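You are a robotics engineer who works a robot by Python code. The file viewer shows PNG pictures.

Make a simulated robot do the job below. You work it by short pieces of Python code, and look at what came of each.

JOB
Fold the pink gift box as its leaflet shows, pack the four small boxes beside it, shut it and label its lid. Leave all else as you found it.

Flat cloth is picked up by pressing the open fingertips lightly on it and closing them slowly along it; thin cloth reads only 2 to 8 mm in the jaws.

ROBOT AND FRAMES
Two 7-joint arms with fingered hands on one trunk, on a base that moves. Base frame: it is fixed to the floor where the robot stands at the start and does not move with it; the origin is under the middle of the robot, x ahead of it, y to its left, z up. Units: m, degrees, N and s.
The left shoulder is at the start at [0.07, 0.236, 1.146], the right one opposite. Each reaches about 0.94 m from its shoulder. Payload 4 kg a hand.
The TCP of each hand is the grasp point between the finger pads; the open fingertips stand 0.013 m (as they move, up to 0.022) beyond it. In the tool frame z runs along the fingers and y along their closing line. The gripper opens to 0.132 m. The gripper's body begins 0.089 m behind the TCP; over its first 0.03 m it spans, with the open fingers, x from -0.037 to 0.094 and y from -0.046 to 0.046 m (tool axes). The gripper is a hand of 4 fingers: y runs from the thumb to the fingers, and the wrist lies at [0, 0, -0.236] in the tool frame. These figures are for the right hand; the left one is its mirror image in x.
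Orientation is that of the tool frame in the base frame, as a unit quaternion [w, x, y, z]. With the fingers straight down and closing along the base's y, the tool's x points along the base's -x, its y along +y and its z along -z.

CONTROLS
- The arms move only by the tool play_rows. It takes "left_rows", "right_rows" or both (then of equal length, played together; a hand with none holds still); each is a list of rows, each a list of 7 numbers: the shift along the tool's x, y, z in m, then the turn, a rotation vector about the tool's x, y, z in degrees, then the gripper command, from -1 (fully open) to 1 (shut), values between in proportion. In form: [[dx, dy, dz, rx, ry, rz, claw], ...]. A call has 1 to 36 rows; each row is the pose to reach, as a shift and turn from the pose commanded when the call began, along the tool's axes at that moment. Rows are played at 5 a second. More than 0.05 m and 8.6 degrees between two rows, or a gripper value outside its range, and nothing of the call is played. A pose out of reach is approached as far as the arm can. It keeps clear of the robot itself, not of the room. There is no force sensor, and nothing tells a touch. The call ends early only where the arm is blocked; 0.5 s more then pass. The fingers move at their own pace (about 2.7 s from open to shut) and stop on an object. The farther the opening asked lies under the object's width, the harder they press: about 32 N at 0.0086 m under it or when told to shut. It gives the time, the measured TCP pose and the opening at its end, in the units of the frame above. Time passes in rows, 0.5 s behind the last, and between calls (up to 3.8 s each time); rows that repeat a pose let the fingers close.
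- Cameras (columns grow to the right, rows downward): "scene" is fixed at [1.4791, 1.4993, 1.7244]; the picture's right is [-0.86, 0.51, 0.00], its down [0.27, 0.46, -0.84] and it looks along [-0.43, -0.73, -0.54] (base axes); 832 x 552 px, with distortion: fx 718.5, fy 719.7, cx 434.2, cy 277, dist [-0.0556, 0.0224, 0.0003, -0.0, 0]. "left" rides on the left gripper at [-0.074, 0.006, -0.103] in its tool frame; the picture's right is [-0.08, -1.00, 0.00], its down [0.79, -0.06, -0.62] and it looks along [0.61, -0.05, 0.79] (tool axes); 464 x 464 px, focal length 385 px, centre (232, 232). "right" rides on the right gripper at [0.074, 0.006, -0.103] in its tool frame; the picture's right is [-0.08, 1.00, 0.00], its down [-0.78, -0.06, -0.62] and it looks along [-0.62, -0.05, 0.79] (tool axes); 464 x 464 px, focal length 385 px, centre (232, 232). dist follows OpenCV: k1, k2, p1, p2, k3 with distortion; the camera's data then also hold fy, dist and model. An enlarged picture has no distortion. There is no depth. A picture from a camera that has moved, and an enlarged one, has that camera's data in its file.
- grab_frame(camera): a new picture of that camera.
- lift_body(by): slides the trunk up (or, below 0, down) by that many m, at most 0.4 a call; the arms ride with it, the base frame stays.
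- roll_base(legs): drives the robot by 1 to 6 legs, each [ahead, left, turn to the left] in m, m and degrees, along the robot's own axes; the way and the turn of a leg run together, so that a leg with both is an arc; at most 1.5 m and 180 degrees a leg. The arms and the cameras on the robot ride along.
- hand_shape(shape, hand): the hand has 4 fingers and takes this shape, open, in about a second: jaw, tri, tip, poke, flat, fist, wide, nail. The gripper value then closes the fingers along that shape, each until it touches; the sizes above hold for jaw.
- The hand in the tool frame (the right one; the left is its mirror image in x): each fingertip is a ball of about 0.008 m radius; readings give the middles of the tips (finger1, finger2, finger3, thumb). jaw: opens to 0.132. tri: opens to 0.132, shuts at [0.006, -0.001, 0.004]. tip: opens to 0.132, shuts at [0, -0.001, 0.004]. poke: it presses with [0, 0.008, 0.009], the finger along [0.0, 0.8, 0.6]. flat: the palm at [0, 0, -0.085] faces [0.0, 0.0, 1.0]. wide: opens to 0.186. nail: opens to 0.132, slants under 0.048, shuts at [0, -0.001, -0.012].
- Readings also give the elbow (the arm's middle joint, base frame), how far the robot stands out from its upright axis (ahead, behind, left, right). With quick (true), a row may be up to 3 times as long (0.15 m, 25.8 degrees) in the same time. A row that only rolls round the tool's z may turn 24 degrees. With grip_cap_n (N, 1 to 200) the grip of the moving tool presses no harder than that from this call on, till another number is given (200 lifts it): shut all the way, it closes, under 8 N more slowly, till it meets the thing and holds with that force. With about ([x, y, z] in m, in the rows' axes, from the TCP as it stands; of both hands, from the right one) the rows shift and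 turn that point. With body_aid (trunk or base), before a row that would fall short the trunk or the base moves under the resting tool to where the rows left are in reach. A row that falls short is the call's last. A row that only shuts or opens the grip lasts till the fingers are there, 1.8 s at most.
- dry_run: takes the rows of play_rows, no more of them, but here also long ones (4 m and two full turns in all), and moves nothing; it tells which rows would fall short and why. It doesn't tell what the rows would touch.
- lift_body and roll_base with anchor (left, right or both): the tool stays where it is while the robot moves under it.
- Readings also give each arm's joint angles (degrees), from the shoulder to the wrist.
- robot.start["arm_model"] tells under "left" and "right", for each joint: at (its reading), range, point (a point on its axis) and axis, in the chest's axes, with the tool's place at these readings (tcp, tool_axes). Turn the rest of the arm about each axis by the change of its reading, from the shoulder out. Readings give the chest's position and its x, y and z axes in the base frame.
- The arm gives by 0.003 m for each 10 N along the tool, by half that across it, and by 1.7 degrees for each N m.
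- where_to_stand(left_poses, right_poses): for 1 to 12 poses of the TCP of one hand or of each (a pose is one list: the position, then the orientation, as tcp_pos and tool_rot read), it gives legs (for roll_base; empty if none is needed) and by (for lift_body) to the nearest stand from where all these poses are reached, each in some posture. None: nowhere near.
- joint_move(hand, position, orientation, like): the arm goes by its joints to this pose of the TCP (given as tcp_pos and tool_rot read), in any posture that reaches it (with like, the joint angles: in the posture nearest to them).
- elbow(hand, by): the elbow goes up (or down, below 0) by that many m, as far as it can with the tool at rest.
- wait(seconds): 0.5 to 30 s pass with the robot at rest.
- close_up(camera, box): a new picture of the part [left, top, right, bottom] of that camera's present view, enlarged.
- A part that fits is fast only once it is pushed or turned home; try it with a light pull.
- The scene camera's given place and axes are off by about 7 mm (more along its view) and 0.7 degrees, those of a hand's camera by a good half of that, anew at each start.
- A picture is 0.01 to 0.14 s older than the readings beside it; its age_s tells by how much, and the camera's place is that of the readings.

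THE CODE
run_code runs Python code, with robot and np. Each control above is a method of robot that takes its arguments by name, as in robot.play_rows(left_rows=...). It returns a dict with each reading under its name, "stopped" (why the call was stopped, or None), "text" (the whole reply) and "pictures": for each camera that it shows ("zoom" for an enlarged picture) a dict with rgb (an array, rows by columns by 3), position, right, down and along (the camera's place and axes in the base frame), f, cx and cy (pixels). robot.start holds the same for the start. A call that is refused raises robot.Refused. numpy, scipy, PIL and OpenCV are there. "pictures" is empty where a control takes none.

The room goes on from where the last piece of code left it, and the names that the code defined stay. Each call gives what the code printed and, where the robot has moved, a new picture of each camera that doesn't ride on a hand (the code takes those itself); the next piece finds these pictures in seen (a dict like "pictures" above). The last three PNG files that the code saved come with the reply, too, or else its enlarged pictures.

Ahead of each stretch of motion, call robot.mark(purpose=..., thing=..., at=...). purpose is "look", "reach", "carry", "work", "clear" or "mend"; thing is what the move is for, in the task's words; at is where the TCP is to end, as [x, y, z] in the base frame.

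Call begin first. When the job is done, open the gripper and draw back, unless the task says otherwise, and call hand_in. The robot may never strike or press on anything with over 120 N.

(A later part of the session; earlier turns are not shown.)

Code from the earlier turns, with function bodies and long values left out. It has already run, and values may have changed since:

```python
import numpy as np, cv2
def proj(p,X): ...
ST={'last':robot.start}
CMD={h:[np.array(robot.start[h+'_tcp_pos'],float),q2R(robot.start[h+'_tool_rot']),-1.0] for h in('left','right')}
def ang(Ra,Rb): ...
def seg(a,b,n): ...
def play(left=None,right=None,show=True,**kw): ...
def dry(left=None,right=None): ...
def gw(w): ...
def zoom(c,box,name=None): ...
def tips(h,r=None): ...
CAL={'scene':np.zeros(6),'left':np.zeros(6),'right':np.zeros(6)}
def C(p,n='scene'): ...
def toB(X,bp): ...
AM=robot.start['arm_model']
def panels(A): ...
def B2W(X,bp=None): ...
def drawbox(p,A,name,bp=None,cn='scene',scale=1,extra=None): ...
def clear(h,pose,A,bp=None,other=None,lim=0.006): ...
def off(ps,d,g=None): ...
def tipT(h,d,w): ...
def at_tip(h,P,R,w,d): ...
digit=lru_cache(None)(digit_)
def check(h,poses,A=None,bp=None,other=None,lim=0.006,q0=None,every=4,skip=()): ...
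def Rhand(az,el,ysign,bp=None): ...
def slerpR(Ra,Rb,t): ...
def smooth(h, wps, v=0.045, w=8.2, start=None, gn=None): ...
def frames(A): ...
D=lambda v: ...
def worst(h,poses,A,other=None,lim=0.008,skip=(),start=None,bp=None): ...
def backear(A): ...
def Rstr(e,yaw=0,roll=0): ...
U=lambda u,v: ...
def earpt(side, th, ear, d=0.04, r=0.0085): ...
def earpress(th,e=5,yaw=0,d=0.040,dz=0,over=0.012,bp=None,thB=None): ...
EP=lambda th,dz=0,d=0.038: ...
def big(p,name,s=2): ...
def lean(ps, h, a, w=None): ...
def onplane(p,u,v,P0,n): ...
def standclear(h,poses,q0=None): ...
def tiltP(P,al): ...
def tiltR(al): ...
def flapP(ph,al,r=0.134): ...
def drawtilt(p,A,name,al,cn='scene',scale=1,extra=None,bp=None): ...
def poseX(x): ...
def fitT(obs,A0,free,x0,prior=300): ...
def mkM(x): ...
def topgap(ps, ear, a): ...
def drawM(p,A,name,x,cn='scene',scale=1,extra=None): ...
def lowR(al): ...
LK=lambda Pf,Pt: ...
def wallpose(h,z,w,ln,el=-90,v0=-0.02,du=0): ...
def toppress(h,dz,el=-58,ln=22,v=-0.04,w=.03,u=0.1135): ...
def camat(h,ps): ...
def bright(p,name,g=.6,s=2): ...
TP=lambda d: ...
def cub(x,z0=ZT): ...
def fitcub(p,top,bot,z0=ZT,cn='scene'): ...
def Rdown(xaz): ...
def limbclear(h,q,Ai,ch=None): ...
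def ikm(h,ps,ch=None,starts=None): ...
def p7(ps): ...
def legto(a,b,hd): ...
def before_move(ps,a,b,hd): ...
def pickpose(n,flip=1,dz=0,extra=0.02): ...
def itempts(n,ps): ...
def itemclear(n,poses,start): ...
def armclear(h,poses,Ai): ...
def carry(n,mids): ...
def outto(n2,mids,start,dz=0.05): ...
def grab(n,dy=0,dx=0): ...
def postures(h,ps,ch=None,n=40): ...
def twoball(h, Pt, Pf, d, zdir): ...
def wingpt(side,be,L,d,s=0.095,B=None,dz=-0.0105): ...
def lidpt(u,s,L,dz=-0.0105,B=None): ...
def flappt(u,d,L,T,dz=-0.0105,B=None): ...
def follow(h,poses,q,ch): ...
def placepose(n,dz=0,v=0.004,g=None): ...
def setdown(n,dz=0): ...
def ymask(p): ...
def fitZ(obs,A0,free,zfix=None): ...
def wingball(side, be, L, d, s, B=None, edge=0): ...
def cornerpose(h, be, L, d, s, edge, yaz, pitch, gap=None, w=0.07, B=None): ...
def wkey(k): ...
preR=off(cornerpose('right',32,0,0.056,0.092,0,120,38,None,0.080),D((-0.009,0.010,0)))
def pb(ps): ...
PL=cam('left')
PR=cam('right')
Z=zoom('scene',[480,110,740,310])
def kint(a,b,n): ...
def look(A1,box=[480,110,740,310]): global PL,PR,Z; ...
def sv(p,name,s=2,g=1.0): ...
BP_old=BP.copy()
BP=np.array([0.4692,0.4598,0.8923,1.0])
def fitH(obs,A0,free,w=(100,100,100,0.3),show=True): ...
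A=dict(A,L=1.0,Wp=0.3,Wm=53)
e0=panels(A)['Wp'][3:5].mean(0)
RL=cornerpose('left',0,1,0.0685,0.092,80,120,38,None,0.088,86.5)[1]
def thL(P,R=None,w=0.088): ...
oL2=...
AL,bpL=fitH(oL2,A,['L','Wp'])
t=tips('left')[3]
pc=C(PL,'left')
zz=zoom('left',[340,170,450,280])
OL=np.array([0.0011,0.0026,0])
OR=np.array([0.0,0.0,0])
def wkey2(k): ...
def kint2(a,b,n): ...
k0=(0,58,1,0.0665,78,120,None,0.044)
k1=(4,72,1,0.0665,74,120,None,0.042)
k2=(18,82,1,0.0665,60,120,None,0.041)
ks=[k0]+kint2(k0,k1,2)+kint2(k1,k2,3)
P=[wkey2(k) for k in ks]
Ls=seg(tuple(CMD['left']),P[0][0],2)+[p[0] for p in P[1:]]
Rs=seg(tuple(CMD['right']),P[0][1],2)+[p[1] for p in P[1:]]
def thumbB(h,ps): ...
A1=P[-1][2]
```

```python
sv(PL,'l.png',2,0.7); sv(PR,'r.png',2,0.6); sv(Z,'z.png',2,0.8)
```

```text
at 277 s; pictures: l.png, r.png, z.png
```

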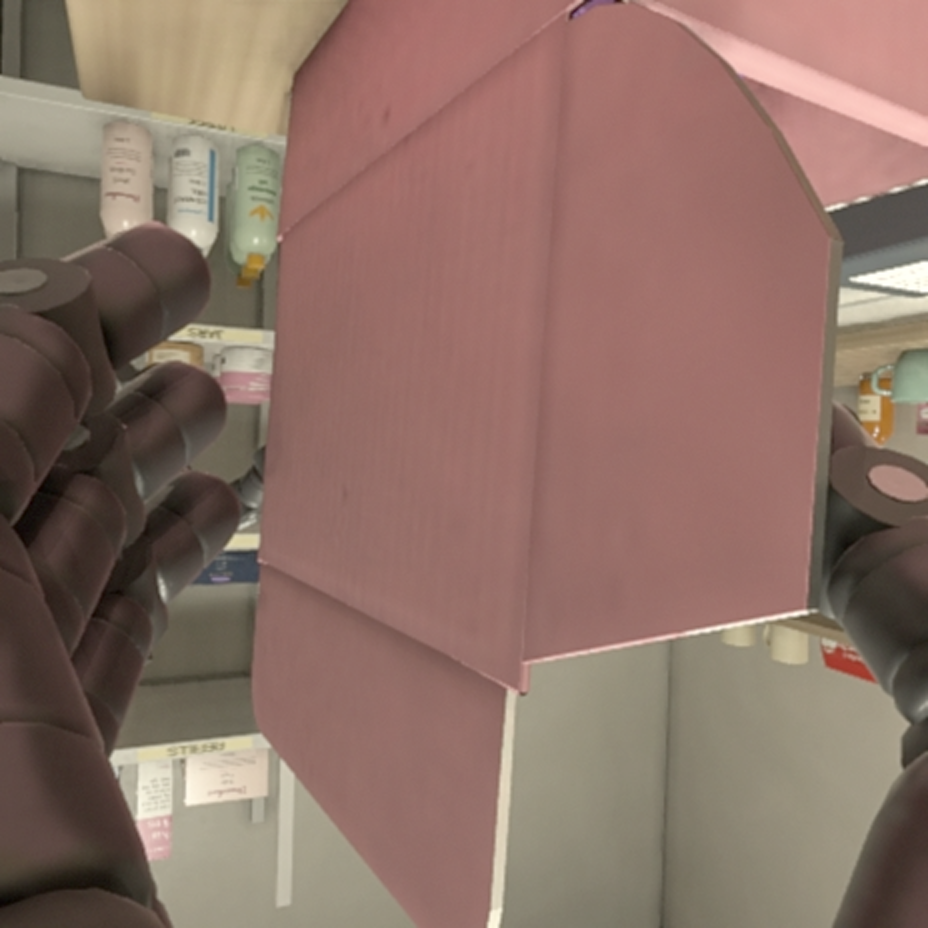

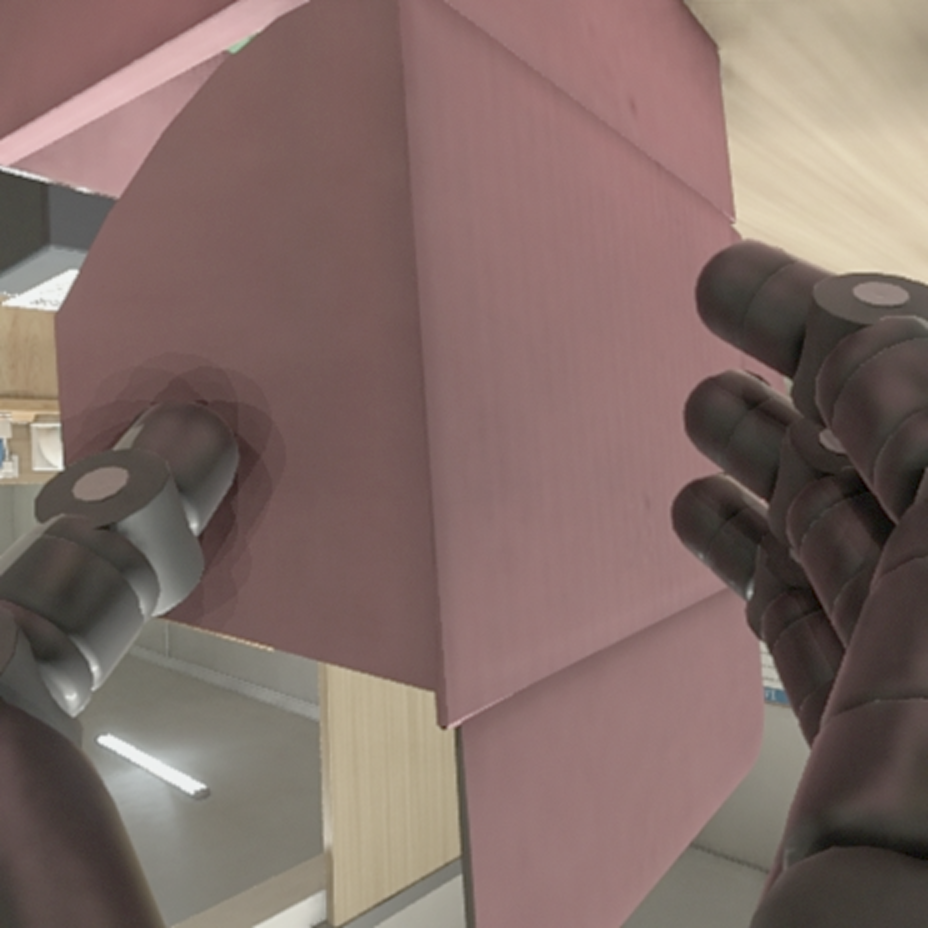

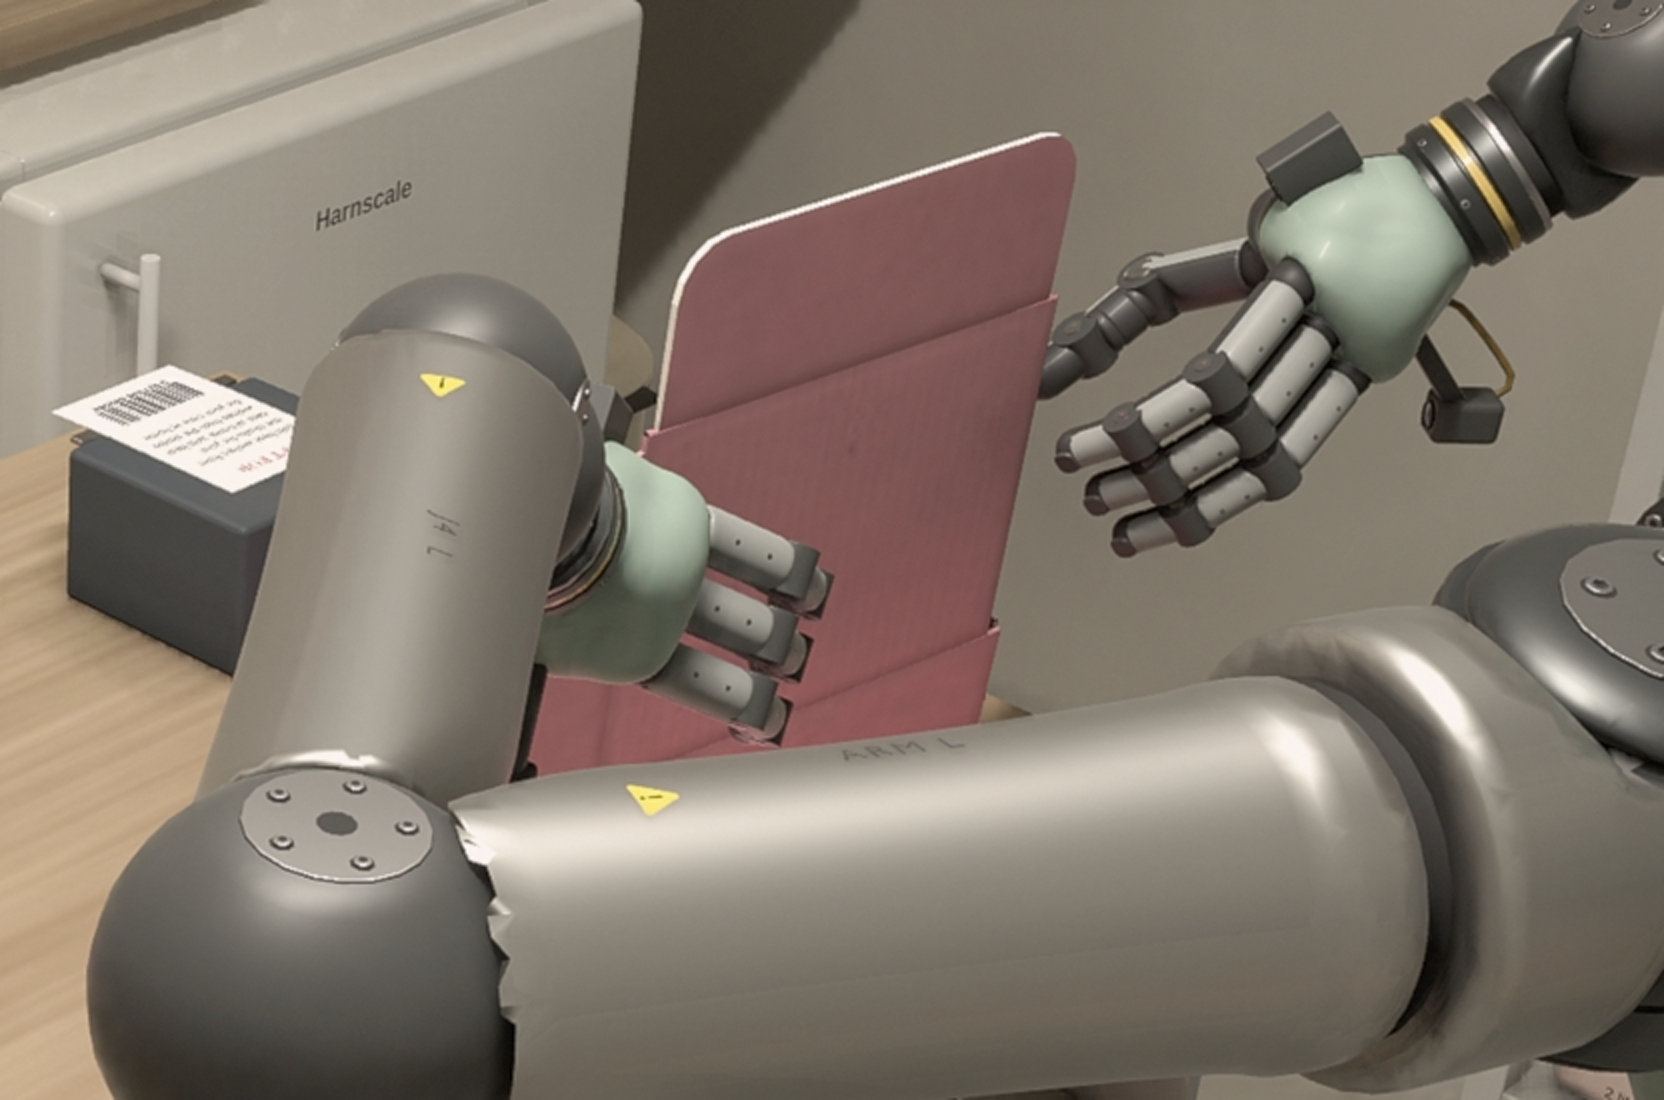

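```python
oS=[('scene',Z,'L',2,*U(646,433)),('scene',Z,'L',3,*U(1056,296)),('scene',Z,'B',3,*U(998,626)),('scene',Z,'T',3,*U(723,237)),('scene',Z,'T',4,*U(1053,133))]
oL=[('left',PL,'L',2,*U(524,693)),('left',PL,'L',3,*U(261,561)),('left',PL,'Wp',3,*U(836,241)),('left',PL,'Wp',4,*U(814,611)),('left',PL,'Wp',5,*U(526,663)),('left',PL,'floor',3,*U(294,76)),('left',PL,'B',3,*U(280,238))]
oR=[('right',PR,'L',3,*U(445,727)),('right',PR,'Wm',3,*U(56,317)),('right',PR,'Wm',5,*U(436,691)),('right',PR,'floor',2,*U(719,48)),('right',PR,'B',2,*U(735,221))]
Af,bpf=fitH(oS+oL+oR,A,['L','Wp','Wm'],w=(1,1,100,0.01))
AL,bpL=fitH(oL,A,['L','Wp'],w=(1,1,100,0.01)); AR,bpR=fitH(oR,A,['L','Wm'],w=(1,1,100,0.01)); AS,bpS=fitH(oS,A,['L'],w=(1,1,1000,0.01))
for k,h,A_,bp_ in (('Wp','left',AL,bpL),('Wm','right',AR,bpR)):
    t=tips(h)[3]; print(k,np.round(np.linalg.inv(frames(A_)[k])@np.r_[toB(t,bp_),1],4))
# near wing's angle at rest, from the picture taken at the first approach
pc=camat('right',preR); Bsave=BP.copy(); BP=BP_old.copy()
fitH([('right',pc,'L',3,*U(487,683)),('right',pc,'Wm',3,*U(146,335)),('right',pc,'Wm',5,*U(474,654)),('right',pc,'floor',2,*U(677,88)),('right',pc,'B',2,*U(692,250))],dict(A,Wm=35),['L','Wm']); BP=Bsave
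print(digit('t',0.088),digit('f',0.088))
```

```text
{'L': 0.5, 'Wp': 1.3, 'Wm': 53.2} [0.4933 0.4524 0.8952 3.6064] d [23.9 -7.8  2.9] res [-1.1 -0.6 -0.3 -1.6 -1.4  0.  -6.   2.7  2.4  0.9 -0.8  0.2 -0.2 -0.8 -0.1  2.3 -0.8 -0.3 -0.7 -0.2 -0.4  4.3  0.7  1.5  0.5  0.1  0.  -0.1  1.7
 -0.1  0.9 -2.7 -0.2 -2.6  0.  -0.   0.3  0. ]
{'L': 0.8, 'Wp': -0.7} [0.4972 0.4546 0.8944 3.8422] d [27.9 -5.7  2.1] res [-0.   0.7  0.1 -1.   0.4 -0.6 -0.2 -0.1  0.1  0.2 -0.7  1.2  0.4 -0.5  0.  -0.   0.2  0. ]
{'L': 1.5, 'Wm': 50.6} [0.4955 0.4517 0.8964 3.4696] d [26.2 -8.6  4.1] res [-0.7  0.  -0.   0.   0.7  0.1  0.5  0.3 -0.6 -0.5  0.  -0.   0.4  0. ]
{'L': 1.3} [0.4884 0.4508 0.8924 4.581 ] d [19.1 -9.3  0.1] res [ 2.3 -0.3 -0.5 -2.3  0.2 -0.5 -3.6  2.9  1.7  0.2  0.  -0.   0.1  0. ]
Wp [0.1596 0.248  0.0175 1.    ]
Wm [-0.1481  0.2464 -0.0155  1.    ]
{'L': 0.5, 'Wm': 45.5} [ 0.4563  0.4766  0.8946 -4.2439] d [3.1 2.4 2.3] res [-1.3  0.4 -0.1  0.1  1.3  0.2  1.2  1.5 -1.2 -2.3  0.3  0.2  0.2 -0.4]
(array([[-0.026 , -0.0885],
       [-0.0487, -0.0467],
       [-0.0538, -0.0179],
       [-0.0535,  0.004 ]]), np.float64(-0.7736981995879635)) (array([[ 0.0315, -0.0895],
       [ 0.0534, -0.0449],
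       [ 0.0569, -0.0145],
       [ 0.052 ,  0.005 ]]), np.float64(-13.603872166634059))
at 277 s; pictures: none, as the robot has not moved
```

```python
BP=np.array([0.4915,0.4525,0.8923,3.8]); A=dict(A,L=0.5,Wp=0,Wm=46)
print(pb(CMD['left']),thumbB('left',CMD['left'])); print(pb(CMD['right']),thumbB('right',CMD['right']))
Rh=lean((np.zeros(3),Rhand(0,-76,1),0),'right',26)[1]
HR=(B2W((-0.1152,-0.032,0.058)),Rh,gw(0.036))
print(pb(HR),clear('right',HR,A,lim=0.02))
R0=CMD['right'][1]
up=(HR[0]-Rh[:,2]*0.045,Rh,gw(0.036))
Rs=smooth('right',[(B2W((-0.165,0.100,0.175)),R0,gw(0.074)),(B2W((-0.222,0.058,0.165)),slerpR(R0,Rh,0.25),gw(0.060)),(B2W((-0.208,-0.015,0.135)),slerpR(R0,Rh,0.65),gw(0.044)),(up[0]+D((-0.004,0,0.004)),Rh,gw(0.036)),HR])
print(len(Rs),worst('right',Rs,A,lim=0.012))
for p in Rs: print(pb(p))
q=check('right',Rs,A,every=3)
RL=cornerpose('left',0,0.5,0.056,0.070,0,115,32,None,0.088,86.5)[1]
R1=CMD['left'][1]
Ls=smooth('left',[thL((0.178,0.066,0.176),R1),thL((0.199,0.074,0.170),slerpR(R1,RL,0.3)),thL((0.198,0.102,0.158),slerpR(R1,RL,0.7)),thL((0.165,0.108,0.149),RL)],v=0.025)
print(len(Ls),worst('left',Ls,A,lim=0.012))
q=check('left',Ls,A,every=3)
r=dry(Ls,Rs)
```

```text
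p=[0.1403 0.1201 0.1732] y=[-0.46  0.89 -0.03] z=[-0.7  -0.38 -0.6 ] w=0.088 [0.162  0.071  0.1723]
p=[-0.1175  0.105   0.1742] y=[ 0.55  0.84 -0.03] z=[ 0.66 -0.45 -0.6 ] w=0.080 [-0.1419  0.0618  0.1732]
p=[-0.1152 -0.032   0.058 ] y=[0.97 0.   0.24] z=[ 0.22  0.44 -0.87] w=0.036 ['f3/F 9', 'f3tip/F 19', 'f1tip/Fm 16', 'f2tip/Fm 18', 'thtip/Fm 18', 'f1tip/Om 19', 'thtip/Om 15', 'f1/Sm 20', 'f1tip/Sm 14', 'f1/Im 20', 'f1tip/Im 13', 'f2tip/Im 15', 'f3tip/Im 17']
14 {'thtip/Wm': (6.0, -0.8), 'f3tip/Sm': (9.0, 11.8), 'f3tip/Im': (9.0, 11.8), 'f3tip/F': (9.0, 12.0), 'f2tip/Sm': (10.0, 12.2), 'f2tip/Im': (10.0, 12.2), 'f3/F': (8.0, 12.5), 'f1tip/Sm': (10.0, 12.5), 'f1tip/Im': (10.0, 12.5)}
p=[-0.1596  0.1012  0.175 ] y=[ 0.55  0.84 -0.03] z=[ 0.66 -0.45 -0.6 ] w=0.075
p=[-0.189   0.0906  0.1737] y=[0.59 0.81 0.03] z=[ 0.61 -0.42 -0.67] w=0.070
p=[-0.2115  0.0752  0.1698] y=[0.64 0.76 0.1 ] z=[ 0.56 -0.37 -0.74] w=0.065
p=[-0.2219  0.0588  0.1652] y=[0.68 0.71 0.16] z=[ 0.51 -0.31 -0.8 ] w=0.060
p=[-0.2221  0.0425  0.1603] y=[0.73 0.65 0.21] z=[ 0.46 -0.25 -0.85] w=0.057
p=[-0.2203  0.0253  0.1543] y=[0.78 0.58 0.25] z=[ 0.42 -0.17 -0.89] w=0.053
p=[-0.2169  0.0086  0.1475] y=[0.82 0.5  0.28] z=[ 0.37 -0.09 -0.92] w=0.050
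p=[-0.2122 -0.0062  0.1403] y=[0.86 0.42 0.3 ] z=[ 0.33 -0.   -0.94] w=0.046
p=[-0.2058 -0.0179  0.1331] y=[0.89 0.33 0.31] z=[ 0.3   0.09 -0.95] w=0.043
p=[-0.1898 -0.0296  0.1271] y=[0.92 0.25 0.31] z=[ 0.27  0.18 -0.95] w=0.042
p=[-0.1667 -0.0406  0.1207] y=[0.94 0.16 0.29] z=[ 0.25  0.27 -0.93] w=0.040
p=[-0.1434 -0.0488  0.1119] y=[0.96 0.07 0.27] z=[ 0.23  0.36 -0.9 ] w=0.038
p=[-0.1254 -0.0502  0.0948] y=[ 0.97 -0.    0.24] z=[ 0.22  0.44 -0.87] w=0.036
p=[-0.1152 -0.032   0.058 ] y=[ 0.97 -0.    0.24] z=[ 0.22  0.44 -0.87] w=0.036
r 0 [ 121   73 -120  130  -31    6    2]  []
r 3 [ 125   63 -120  113  -47   20   14]  []
r 6 [ 121   41 -122   88  -58   34   23]  []
r 9 [ 113   10 -138   49  -70   64   20]  []
r 10 [ 111    7 -138   46  -70   66   26] IKERR 0.023 []
r 11 [ 109    4 -138   44  -70   67   33] IKERR 0.044 []
r 12 [ 107    2 -138   42  -70   69   38] IKERR 0.059 []
r 13 [ 103    1 -138   41  -70   68   37] IKERR 0.046 []
5 {'th/Wp': (3.0, -0.8), 'thtip/Wp': (6.0, -0.8)}
l 0 [100  81 -94 130 -40  12  -6]  []
l 3 [ 95  90 -98 135 -31  13 -13]  []
l 4 [ 94  88 -99 137 -28  10 -13]  []
right hand would fall short: row 11, 12, 13, 14 (row 11: joint 3 at its end (1 is at the shoulder); short by 0.014 m and 4.0 degrees; another posture of the arm reaches the last pose; with body_aid the robot looks for a place from which the rows are in reach)
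left fingertips at the last pose, as now bent (base frame): [[0.609, 0.67, 1.018], [0.598, 0.665, 1.038], [0.588, 0.66, 1.058], [0.651, 0.573, 1.043]]
right fingertips at the last pose, as now bent (base frame): [[0.424, 0.44, 0.966], [0.427, 0.419, 0.957], [0.431, 0.398, 0.948], [0.334, 0.412, 0.935]]
at 277 s; pictures: scene
```

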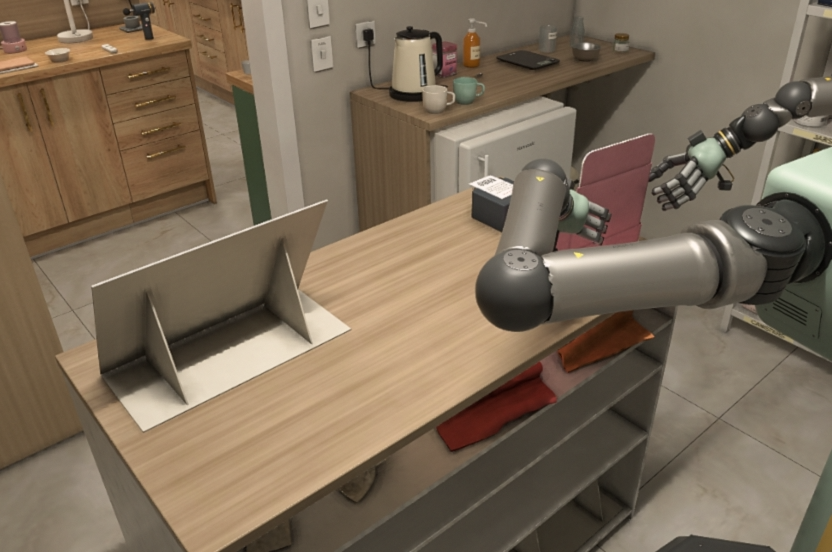

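```python
q0=np.array(ST['last']['right_joint angles'],float)
print(AM['right']['range'])
def reach(h,wps,q=None):
    q=np.array(ST['last'][h+'_joint angles'],float) if q is None else q
    return follow(h,[tuple(CMD[h])]+list(wps),q,None)
for ys in (1,-1):
  for el in (-58,-68,-78,-88):
    for ln in (-12,0,10,20):
        Rh=lean((np.zeros(3),Rhand(0,el,ys),0),'right',ln)[1]
        H=(B2W((-0.1152,-0.036,0.058)),Rh,gw(0.036)); up=(H[0]-Rh[:,2]*0.04,Rh,H[2])
        mid=(B2W((-0.21,0.03,0.15)),slerpR(R0,Rh,0.45),gw(0.05))
        e,q=reach('right',[mid,up,H])
        c=[s for s in clear('right',H,A,lim=0.02) if s.split('/')[1].split()[0] in('Wm','L','T','B','F')]
        print(ys,el,ln,'rot %.0f'%ang(R0,Rh),'err %.3f'%e,np.round(q).astype(int),c)
```

```text
[[-66.0, 170.0], [-23.0, 147.0], [-147.0, 147.0], [2.0, 144.0], [-84.0, 84.0], [-115.0, 115.0], [-172.0, 172.0]]
1 -58 -12 rot 67 err 0.000 [ 103   36 -116   86  -39   21   62] ['f3tip/F 14', 'palm/Wm 8', 'cam/Wm -1']
1 -58 0 rot 72 err 0.000 [ 103   28 -117   70  -47   39   54] ['f3/F 16', 'f3tip/F 15', 'cam/Wm -4']
1 -58 10 rot 77 err 0.000 [ 101   16 -124   52  -55   58   44] ['f3/F 13', 'f3tip/F 15', 'cam/Wm 7']
1 -58 20 rot 83 err 0.025 [  99    5 -145   36  -37   84   54] ['f3/F 11', 'f3tip/F 15']
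1 -68 -12 rot 67 err 0.000 [ 107   30 -117   85  -47   17   63] ['f3/F 19', 'f3tip/F 14', 'palm/Wm 8', 'wrist/Wm 10', 'cam/Wm -8']
1 -68 0 rot 72 err 0.000 [ 106   22 -119   69  -54   36   55] ['f3/F 15', 'f3tip/F 14', 'cam/Wm -18']
1 -68 10 rot 78 err 0.000 [ 104   10 -128   49  -62   56   43] ['f3/F 12', 'f3tip/F 14', 'cam/Wm -2']
1 -68 20 rot 84 err 0.028 [ 101    0 -145   34  -58   80   42] ['f3/F 9', 'f3tip/F 15']
1 -78 -12 rot 67 err 0.000 [ 109   23 -118   83  -55   15   63] ['f3/F 17', 'f3tip/F 14', 'cam/L 13', 'palm/Wm 10', 'wrist/Wm 9', 'cam/Wm -17']
1 -78 0 rot 74 err 0.000 [ 107   15 -122   66  -61   34   54] ['f3/F 14', 'f3tip/F 14', 'cam/Wm -5']
1 -78 10 rot 80 err 0.000 [ 104    2 -133   42  -69   56   41] ['f3/F 11', 'f3tip/F 14', 'cam/Wm 8']
1 -78 20 rot 87 err 0.042 [ 100   -5 -141   30  -79   71   29] ['f3/F 8', 'f3tip/F 14']
1 -88 -12 rot 69 err 0.000 [ 110   16 -120   79  -62   14   64] ['f3/F 17', 'f3tip/F 14', 'cam/L 5', 'palm/Wm 10', 'cam/Wm -6']
1 -88 0 rot 76 err 0.000 [ 108    7 -125   61  -68   33   53] ['f3/F 13', 'f3tip/F 14', 'cam/Wm 9']
1 -88 10 rot 83 err 0.012 [ 103   -9 -145   35  -74   61   39] ['f3/F 10', 'f3tip/F 14']
1 -88 20 rot 90 err 0.049 [ 105   -4 -139   41  -75   59   40] ['f3/F 5', 'f3tip/F 14']
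-1 -58 -12 rot 117 err 0.000 [ 114   31 -135   88  -21   25 -108] ['palm/Wm 8', 'blk/Wm 10']
-1 -58 0 rot 117 err 0.000 [ 113   23 -140   75  -19   45 -107] []
-1 -58 10 rot 117 err 0.000 [ 108   16 -143   61  -19   63 -108] []
-1 -58 20 rot 118 err 0.013 [ 100    5 -145   36  -37   84 -125] []
-1 -68 -12 rot 121 err 0.000 [ 117   24 -137   88  -28   24 -106] ['palm/Wm 8', 'wrist/Wm 10', 'blk/Wm -5']
-1 -68 0 rot 120 err 0.000 [ 116   16 -143   75  -26   44 -106] ['blk/Wm 17']
-1 -68 10 rot 120 err 0.000 [ 109   10 -141   58  -37   61 -116] []
-1 -68 20 rot 120 err 0.028 [ 101    0 -144   34  -59   80 -139] []
-1 -78 -12 rot 126 err 0.000 [ 120   16 -140   86  -34   23 -104] ['palm/Wm 10', 'wrist/Wm 9', 'blk/Wm -7']
-1 -78 0 rot 124 err 0.000 [ 117    9 -144   72  -34   44 -107] ['blk/Wm 17']
-1 -78 10 rot 123 err 0.000 [ 109    3 -142   52  -51   60 -124] []
-1 -78 20 rot 122 err 0.042 [ 103   -4 -144   36  -67   74 -140] []
-1 -88 -12 rot 131 err 0.000 [ 122    7 -142   84  -40   24 -102] ['palm/Wm 10', 'blk/Wm 9']
-1 -88 0 rot 128 err 0.000 [ 116    2 -143   68  -46   43 -111] []
-1 -88 10 rot 126 err 0.007 [ 103   -9 -145   35  -73   62 -140] []
-1 -88 20 rot 125 err 0.054 [ 103   -8 -145   35  -77   69 -143] []
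at 277 s; pictures: none, as the robot has not moved
```

```python
Rh=lean((np.zeros(3),Rhand(0,-83,-1),0),'right',1)[1]
HR=(B2W((-0.1152,-0.036,0.060)),Rh,gw(0.036))
def thR(P,R,w): return at_tip('right',B2W(P),R,w,'t')
up=(HR[0]-Rh[:,2]*0.040,Rh,gw(0.036))
print(thumbB('right',up),clear('right',HR,A,lim=0.02))
Rs=smooth('right',[thR((-0.172,0.052,0.175),slerpR(R0,Rh,0.06),0.074),thR((-0.186,0.012,0.168),slerpR(R0,Rh,0.28),0.060),thR((-0.150,-0.028,0.145),slerpR(R0,Rh,0.65),0.044),(up[0]+D((-0.002,0,0.003)),slerpR(R0,Rh,0.97),gw(0.036)),HR],w=8.4)
print(len(Rs),worst('right',Rs,A,lim=0.012))
for p in Rs: print(pb(p))
q=check('right',Rs,A,every=3)
Ls=smooth('left',[thL((0.178,0.066,0.176),R1),thL((0.199,0.074,0.170),slerpR(R1,RL,0.3)),thL((0.198,0.102,0.158),slerpR(R1,RL,0.7)),thL((0.165,0.110,0.149),RL)],v=0.009)
print(len(Ls),worst('left',Ls,A,lim=0.012))
r=dry(Ls,Rs)
```

```text
[-0.0923 -0.0366  0.0991] ['f1tip/Fm 17', 'f2tip/Fm 17', 'f3tip/Fm 17', 'thtip/Fm 20', 'f1tip/Om 14', 'f2tip/Om 14', 'f3tip/Om 14', 'thtip/Im 17']
16 {'thtip/Wm': (3.0, -0.8)}
p=[-0.1546  0.0946  0.1734] y=[ 0.44  0.89 -0.09] z=[ 0.67 -0.39 -0.62] w=0.074
p=[-0.1702  0.0817  0.1709] y=[ 0.32  0.94 -0.15] z=[ 0.68 -0.34 -0.65] w=0.070
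p=[-0.1815  0.0682  0.1667] y=[ 0.19  0.96 -0.2 ] z=[ 0.68 -0.28 -0.68] w=0.066
p=[-0.1875  0.0553  0.1621] y=[ 0.06  0.97 -0.24] z=[ 0.67 -0.22 -0.71] w=0.061
p=[-0.1884  0.0435  0.1583] y=[-0.07  0.96 -0.28] z=[ 0.65 -0.17 -0.74] w=0.058
p=[-0.1875  0.0318  0.1547] y=[-0.21  0.93 -0.31] z=[ 0.63 -0.12 -0.77] w=0.055
p=[-0.1853  0.0206  0.1511] y=[-0.34  0.88 -0.33] z=[ 0.59 -0.07 -0.8 ] w=0.053
p=[-0.1822  0.0101  0.1474] y=[-0.46  0.82 -0.34] z=[ 0.55 -0.03 -0.83] w=0.050
p=[-0.1783  0.0006  0.1433] y=[-0.58  0.74 -0.34] z=[ 0.51  0.   -0.86] w=0.047
p=[-0.1739 -0.0074  0.1386] y=[-0.69  0.65 -0.33] z=[ 0.45  0.03 -0.89] w=0.044
p=[-0.1671 -0.0148  0.1338] y=[-0.78  0.55 -0.31] z=[ 0.4   0.04 -0.92] w=0.042
p=[-0.1565 -0.0225  0.1292] y=[-0.86  0.43 -0.28] z=[ 0.34  0.05 -0.94] w=0.041
p=[-0.1441 -0.0293  0.1234] y=[-0.92  0.31 -0.25] z=[ 0.27  0.05 -0.96] w=0.039
p=[-0.132  -0.0344  0.115 ] y=[-0.96  0.19 -0.2 ] z=[ 0.21  0.04 -0.98] w=0.038
p=[-0.1221 -0.0367  0.1027] y=[-0.99  0.06 -0.15] z=[ 0.15  0.03 -0.99] w=0.036
p=[-0.1152 -0.036   0.06  ] y=[-0.99  0.   -0.12] z=[ 0.12  0.02 -0.99] w=0.036
r 0 [ 121   69 -120  126  -31   10   -5]  []
r 3 [ 121   60 -123  108  -35   29  -32]  []
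r 6 [ 122   45 -128   92  -38   41  -56]  []
r 9 [ 123   29 -137   80  -39   50  -76]  []
r 12 [ 123   14 -144   72  -36   54  -93]  []
r 15 [ 117    5 -145   69  -39   46 -108]  []
13 {'th/Wp': (1.0, -0.8), 'thtip/Wp': (5.0, -0.8)}
every row is in reach
left fingertips at the last pose, as now bent (base frame): [[0.609, 0.672, 1.018], [0.598, 0.667, 1.038], [0.587, 0.662, 1.058], [0.651, 0.575, 1.043]]
right fingertips at the last pose, as now bent (base frame): [[0.335, 0.384, 0.94], [0.333, 0.407, 0.941], [0.331, 0.429, 0.941], [0.428, 0.413, 0.954]]
at 277 s; pictures: scene
```

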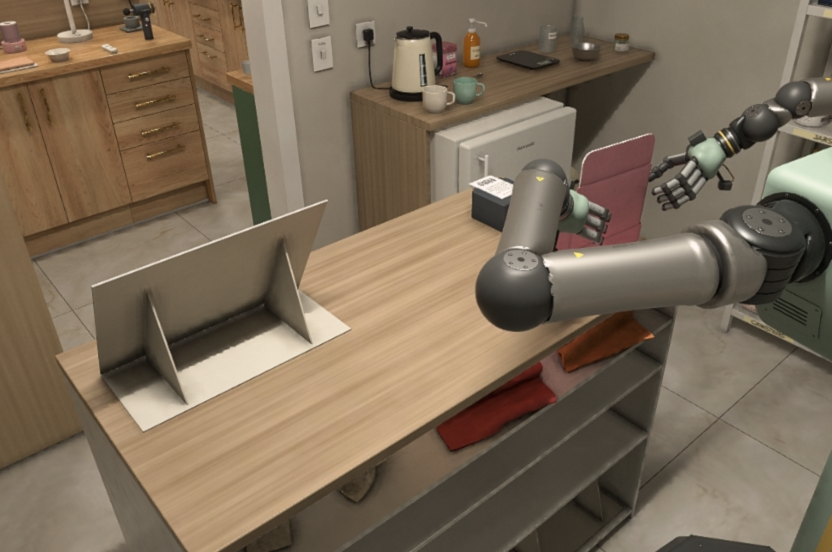

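```python
robot.mark(purpose='mend',thing='hold the pink gift box by its near side wall',at=[float(x) for x in HR[0]])
r=play(Ls,Rs[:-1]); look(A)
```

```text
t=280.6 stopped=None
 left p=[0.6283 0.6232 1.0414] err=[ 2.3  1.4 -0.1] 0.2deg w=0.0880 j=[93.4, 88.5, -97.8, 137.8, -29.2, 9.5, -12.2] el=[1.0376, 0.9861, 1.2275]
 right p=[0.3736 0.4075 0.9962] err=[ 1.5 -0.3  1.2] 0.3deg w=0.0364 j=[115.4, 10.9, -129.6, 65.1, -60.5, 43.2, -120.3] el=[0.1877, 0.6682, 1.3581]
L [array([0.1335, 0.211 , 0.1249]), array([0.1222, 0.206 , 0.1446]), array([0.1105, 0.2024, 0.1633]), array([0.1667, 0.1102, 0.1489])]
R [array([-0.1465, -0.0582,  0.094 ]), array([-0.1452, -0.035 ,  0.0956]), array([-0.1443, -0.0121,  0.0962]), array([-0.0929, -0.0384,  0.1049])]
at 281 s; pictures: scene, l.png, r.png, z.png
```

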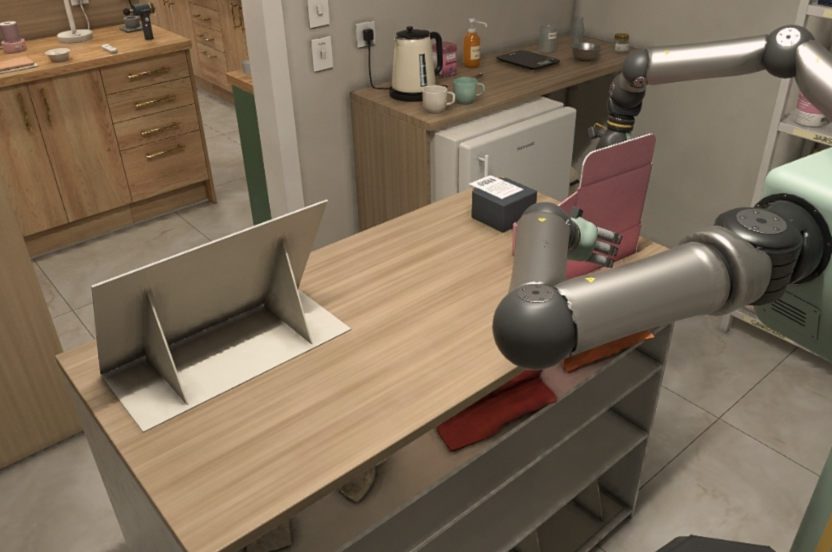

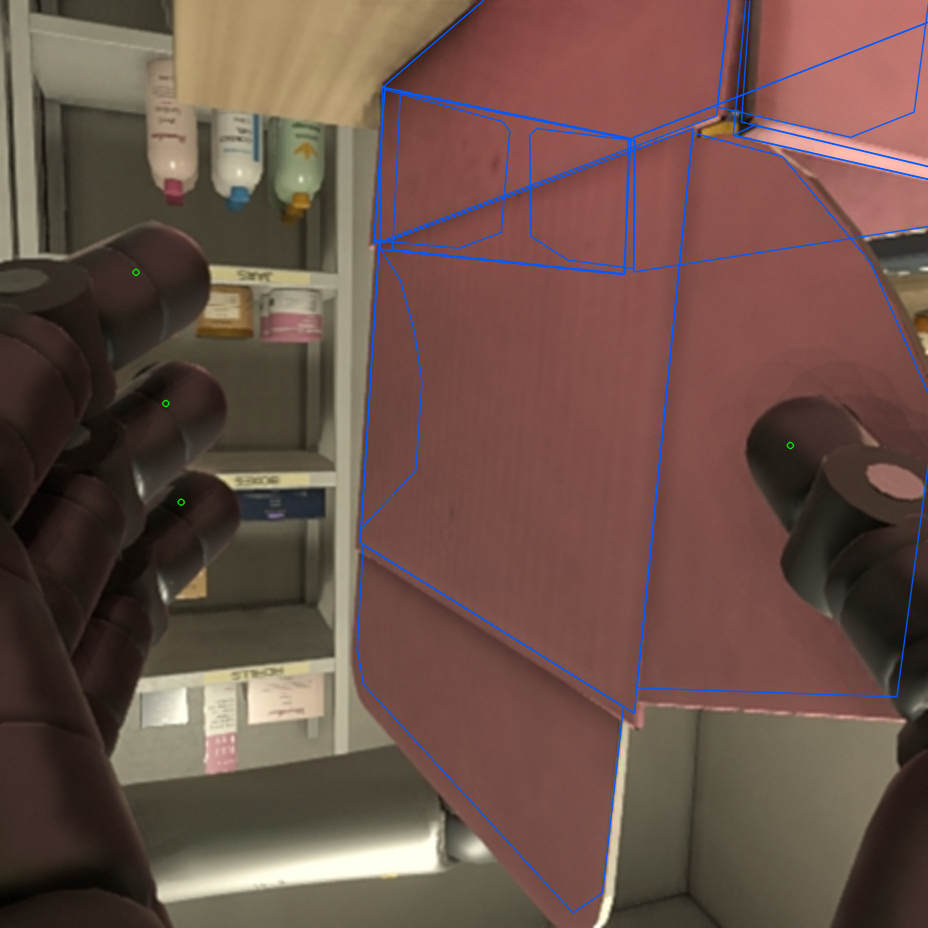

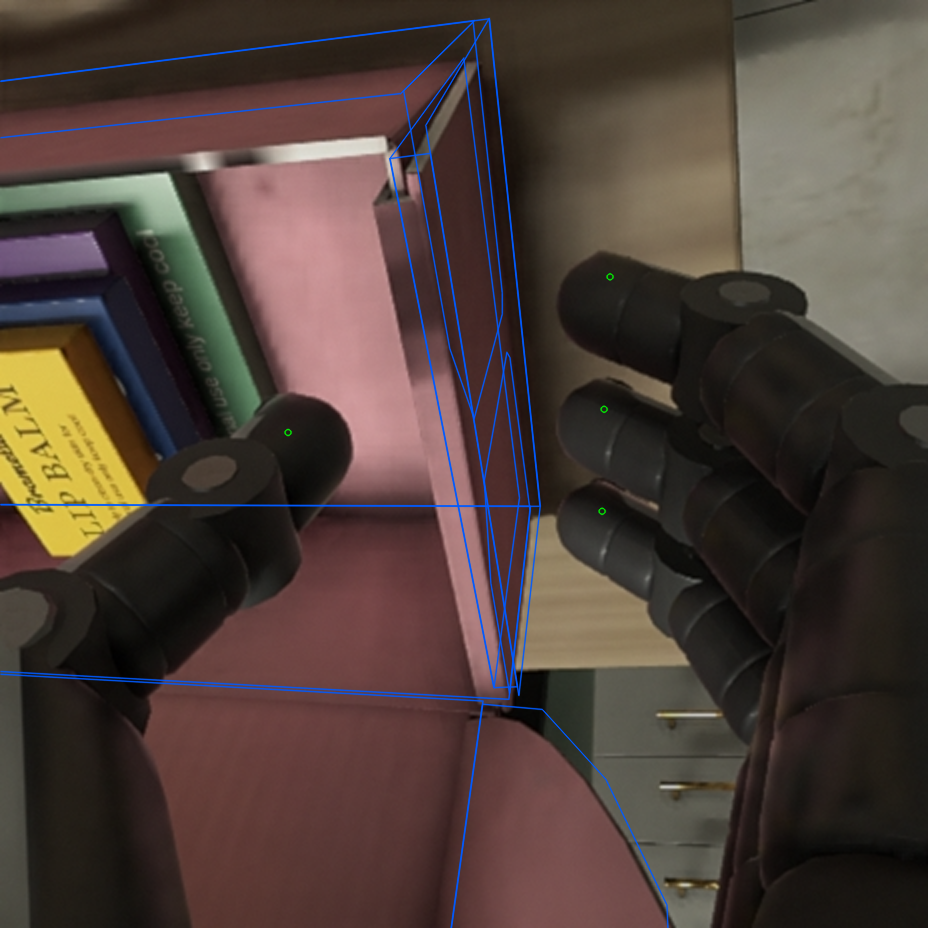

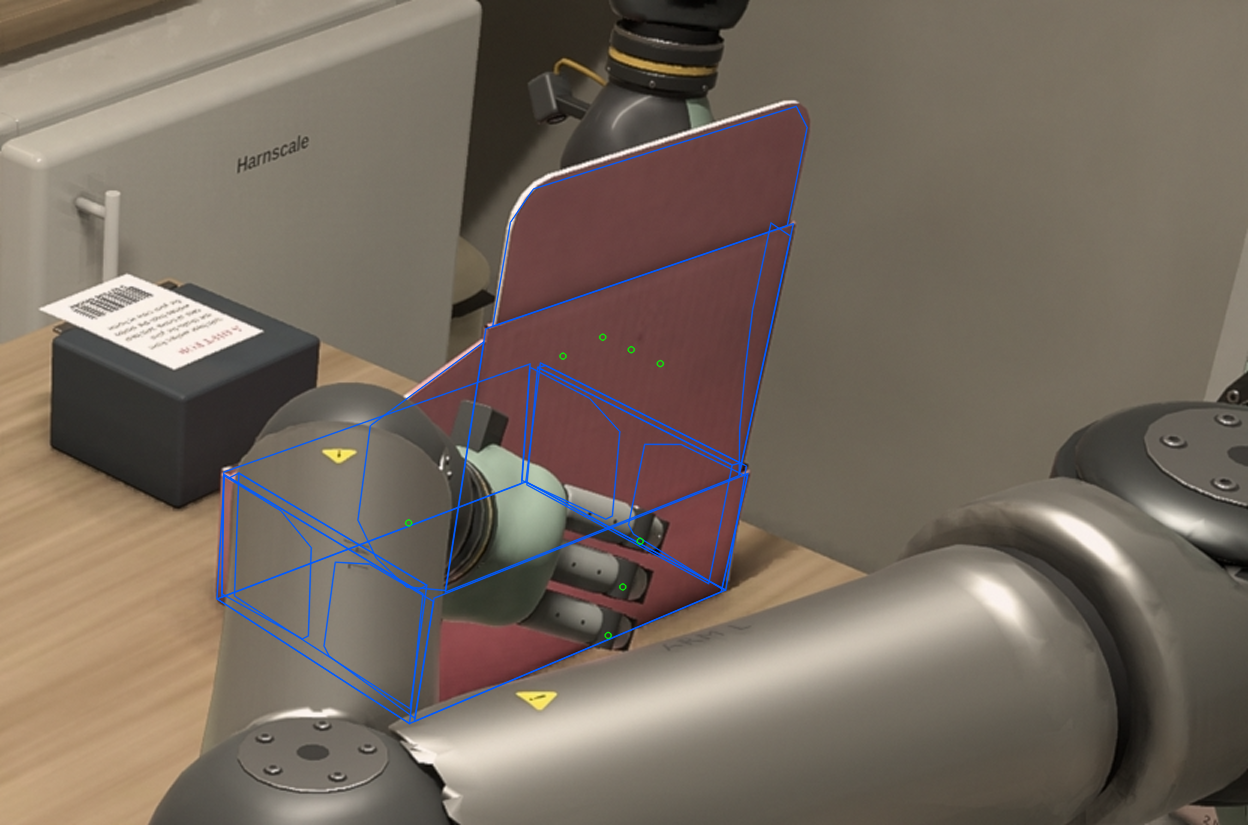

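```python
def lk(be,d,s=0.070,L=0.5,yaz=115,pitch=32): return cornerpose('left',be,L,d,s,0,yaz,pitch,None,0.088,86.5)
bes=np.arange(0,121,10.); FL=[lk(b,0.057-0.007*b/120) for b in bes]
for b,p in list(zip(bes,FL))[::3]: print(b,thumbB('left',p),clear('left',p,dict(A,Wp=b),other=HR,lim=0.012))
q=check('left',FL,[dict(A,Wp=b) for b in bes],skip=('thtip',),every=4)
HRc=(HR[0],HR[1],gw(0.002)); HRp=off(HRc,(0,0,-0.003))
Rs=seg(tuple(CMD['right']),(HR[0],HR[1],gw(0.030)),2)+[HRc]+[HRp]
robot.mark(purpose='reach',thing='hold the pink gift box by its near side wall',at=[float(x) for x in HRp[0]])
r=play(right=Rs); look(A); dry(FL)
```

```text
0.0 [0.1645 0.0954 0.1468] ['th/Wp 8', 'thtip/Wp 1']
30.0 [0.1601 0.0665 0.1483] ['thtip/Wp 2']
60.0 [0.1425 0.0444 0.1494] ['thtip/Wp 1']
90.0 [0.117  0.0342 0.15  ] ['thtip/Wp 2']
120.0 [0.0907 0.0379 0.1498] ['th/Wp 11', 'thtip/Wp 2']
l 0 [ 93  86 -98 135 -28  10 -12]  []
l 4 [ 93  79 -98 129 -28  10 -12]  []
l 8 [ 93  73 -98 126 -27   7  -9]  []
l 12 [ 93  68 -97 127 -26   2  -6]  []
t=283.3 stopped=None
 left p=[0.6282 0.6235 1.0415] err=[2.2 1.7 0. ] 0.2deg w=0.0880 j=[93.4, 88.4, -97.8, 137.7, -29.2, 9.5, -12.3] el=[1.0376, 0.9861, 1.2275]
 right p=[0.3801 0.41   0.9508] err=[1.2 1.1 1.5] 0.4deg w=0.0061 j=[111.9, 9.7, -130.3, 66.4, -57.6, 38.1, -120.7] el=[0.1947, 0.6625, 1.3364]
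L [array([0.1332, 0.2113, 0.1251]), array([0.122 , 0.2062, 0.1448]), array([0.1103, 0.2026, 0.1634]), array([0.1668, 0.1106, 0.1489])]
R [array([-0.1214, -0.0577,  0.0525]), array([-0.1213, -0.0347,  0.0524]), array([-0.1207, -0.0117,  0.0526]), array([-0.1005, -0.0353,  0.0578])]
every row is in reach
left fingertips at the last pose, as now bent (base frame): [[0.539, 0.595, 1.019], [0.529, 0.59, 1.039], [0.518, 0.585, 1.058], [0.58, 0.498, 1.043]]
at 283 s; pictures: scene, l.png, r.png, z.png
```

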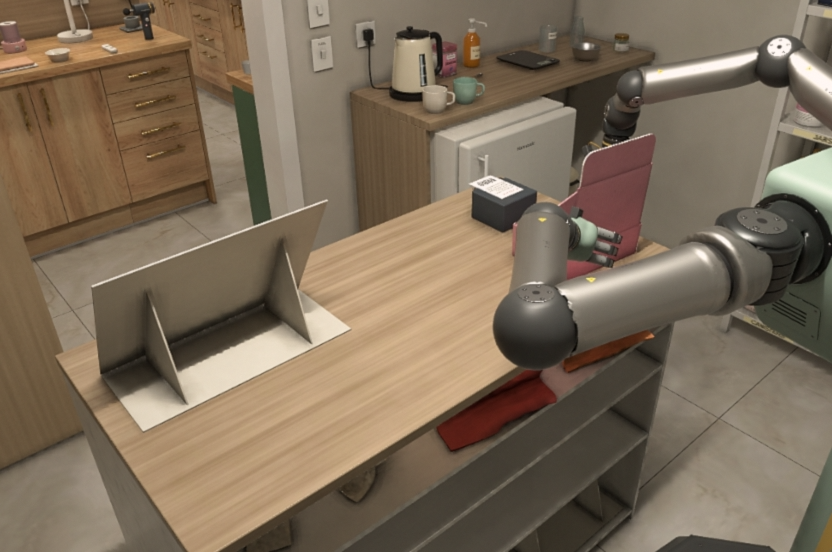

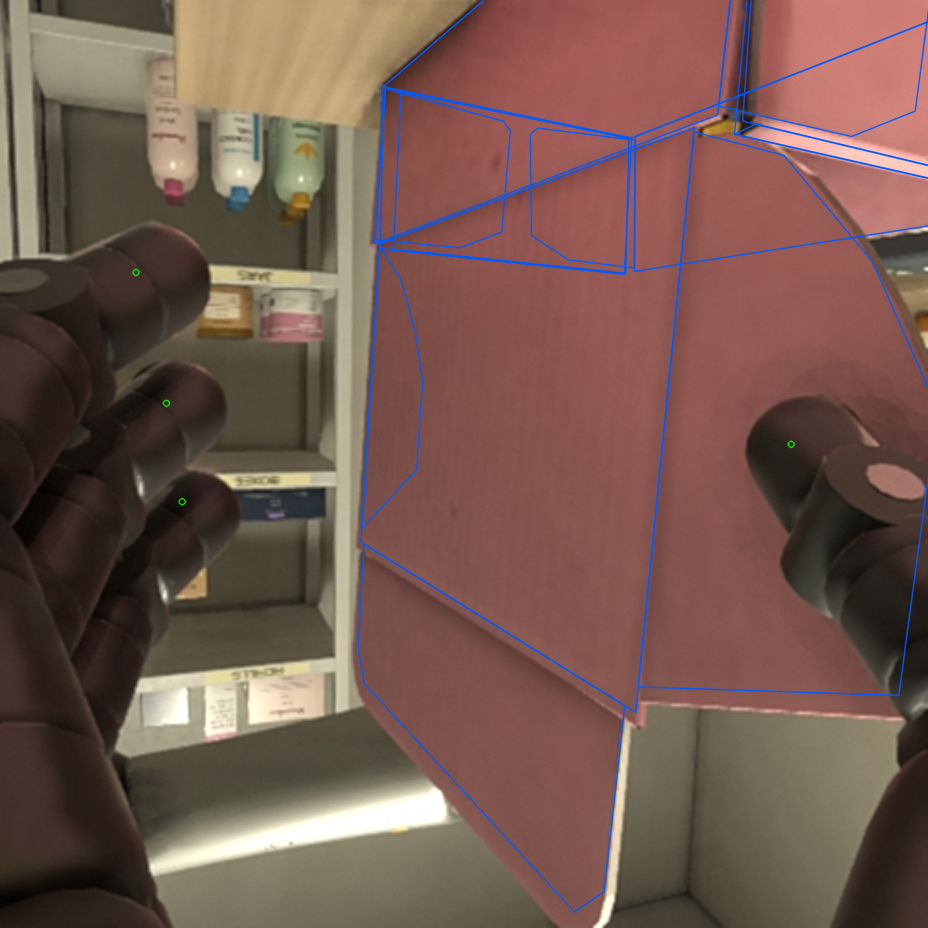

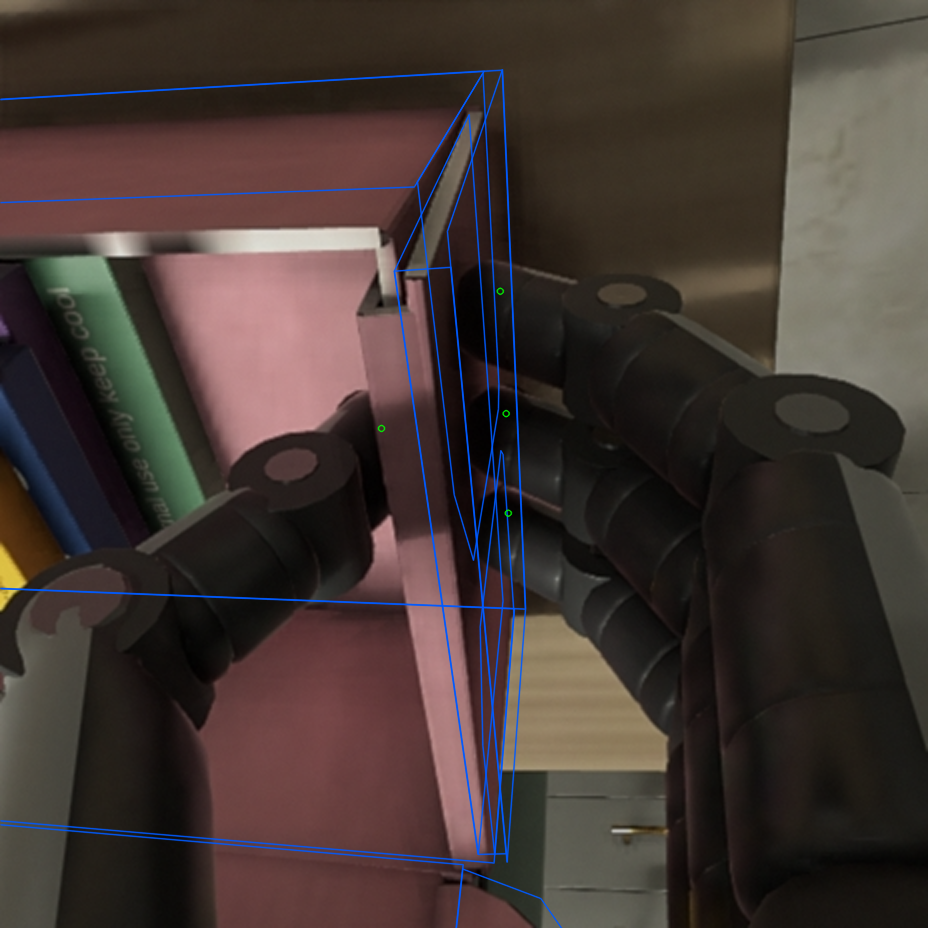

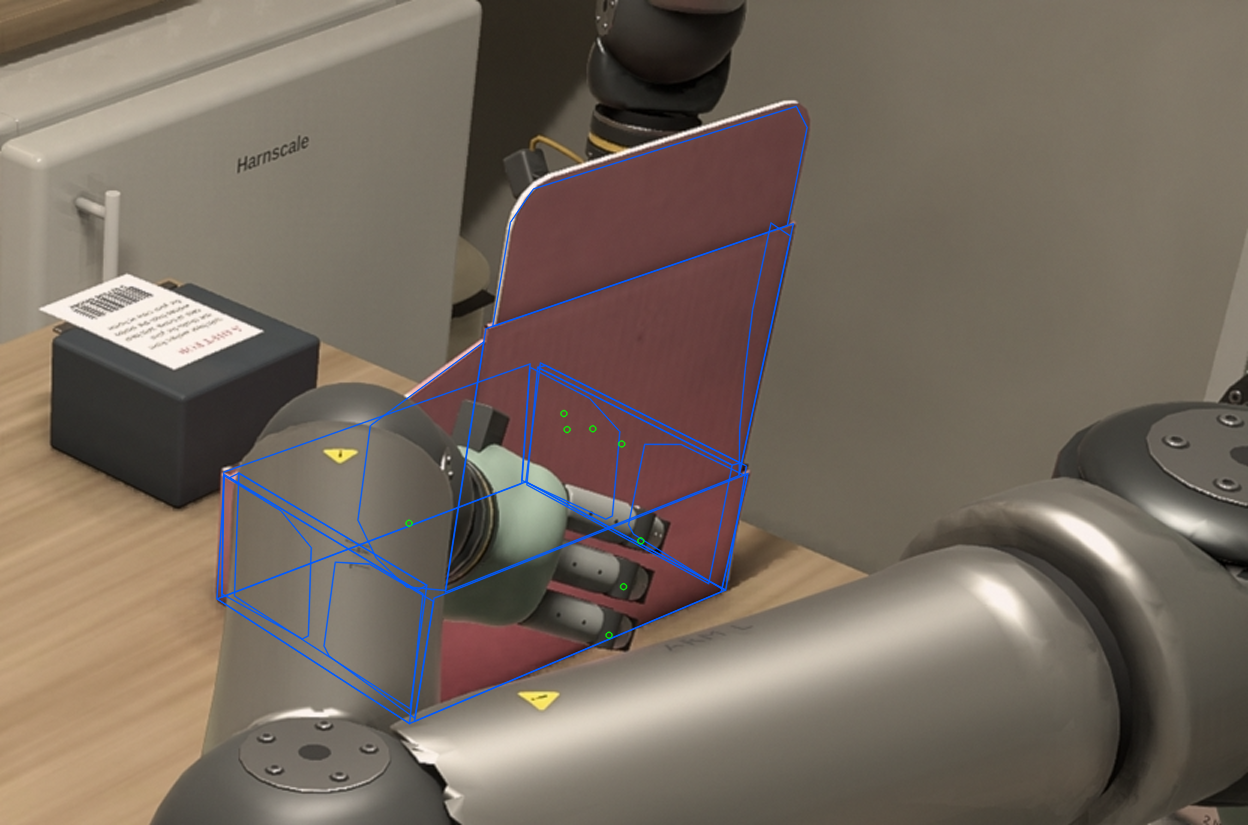

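```python
Ls=seg(tuple(CMD['left']),FL[0],1)+FL[1:8]
robot.mark(purpose='work',thing="fold the lid's far wing in",at=[float(x) for x in FL[-1][0]])
r=play(Ls); look(dict(A,Wp=70))
```

```text
t=285.4 stopped=None
 left p=[0.6032 0.5505 1.0431] err=[2.9 1.1 0.9] 0.3deg w=0.0882 j=[93.9, 74.8, -98.5, 126.6, -27.4, 7.9, -9.8] el=[1.0194, 0.9049, 1.2343]
 right p=[0.3807 0.4081 0.9517] err=[ 1.8 -0.8  2.4] 1.0deg w=0.0064 j=[111.6, 9.8, -130.1, 66.6, -57.5, 37.3, -119.9] el=[0.1932, 0.6585, 1.3354]
L [array([0.1033, 0.14  , 0.1266]), array([0.0921, 0.135 , 0.1463]), array([0.0804, 0.1313, 0.165 ]), array([0.1372, 0.0395, 0.1506])]
R [array([-0.124 , -0.0599,  0.0528]), array([-0.1208, -0.0365,  0.0533]), array([-0.1186, -0.0139,  0.0553]), array([-0.1   , -0.0374,  0.0587])]
at 285 s; pictures: scene, l.png, r.png, z.png
```

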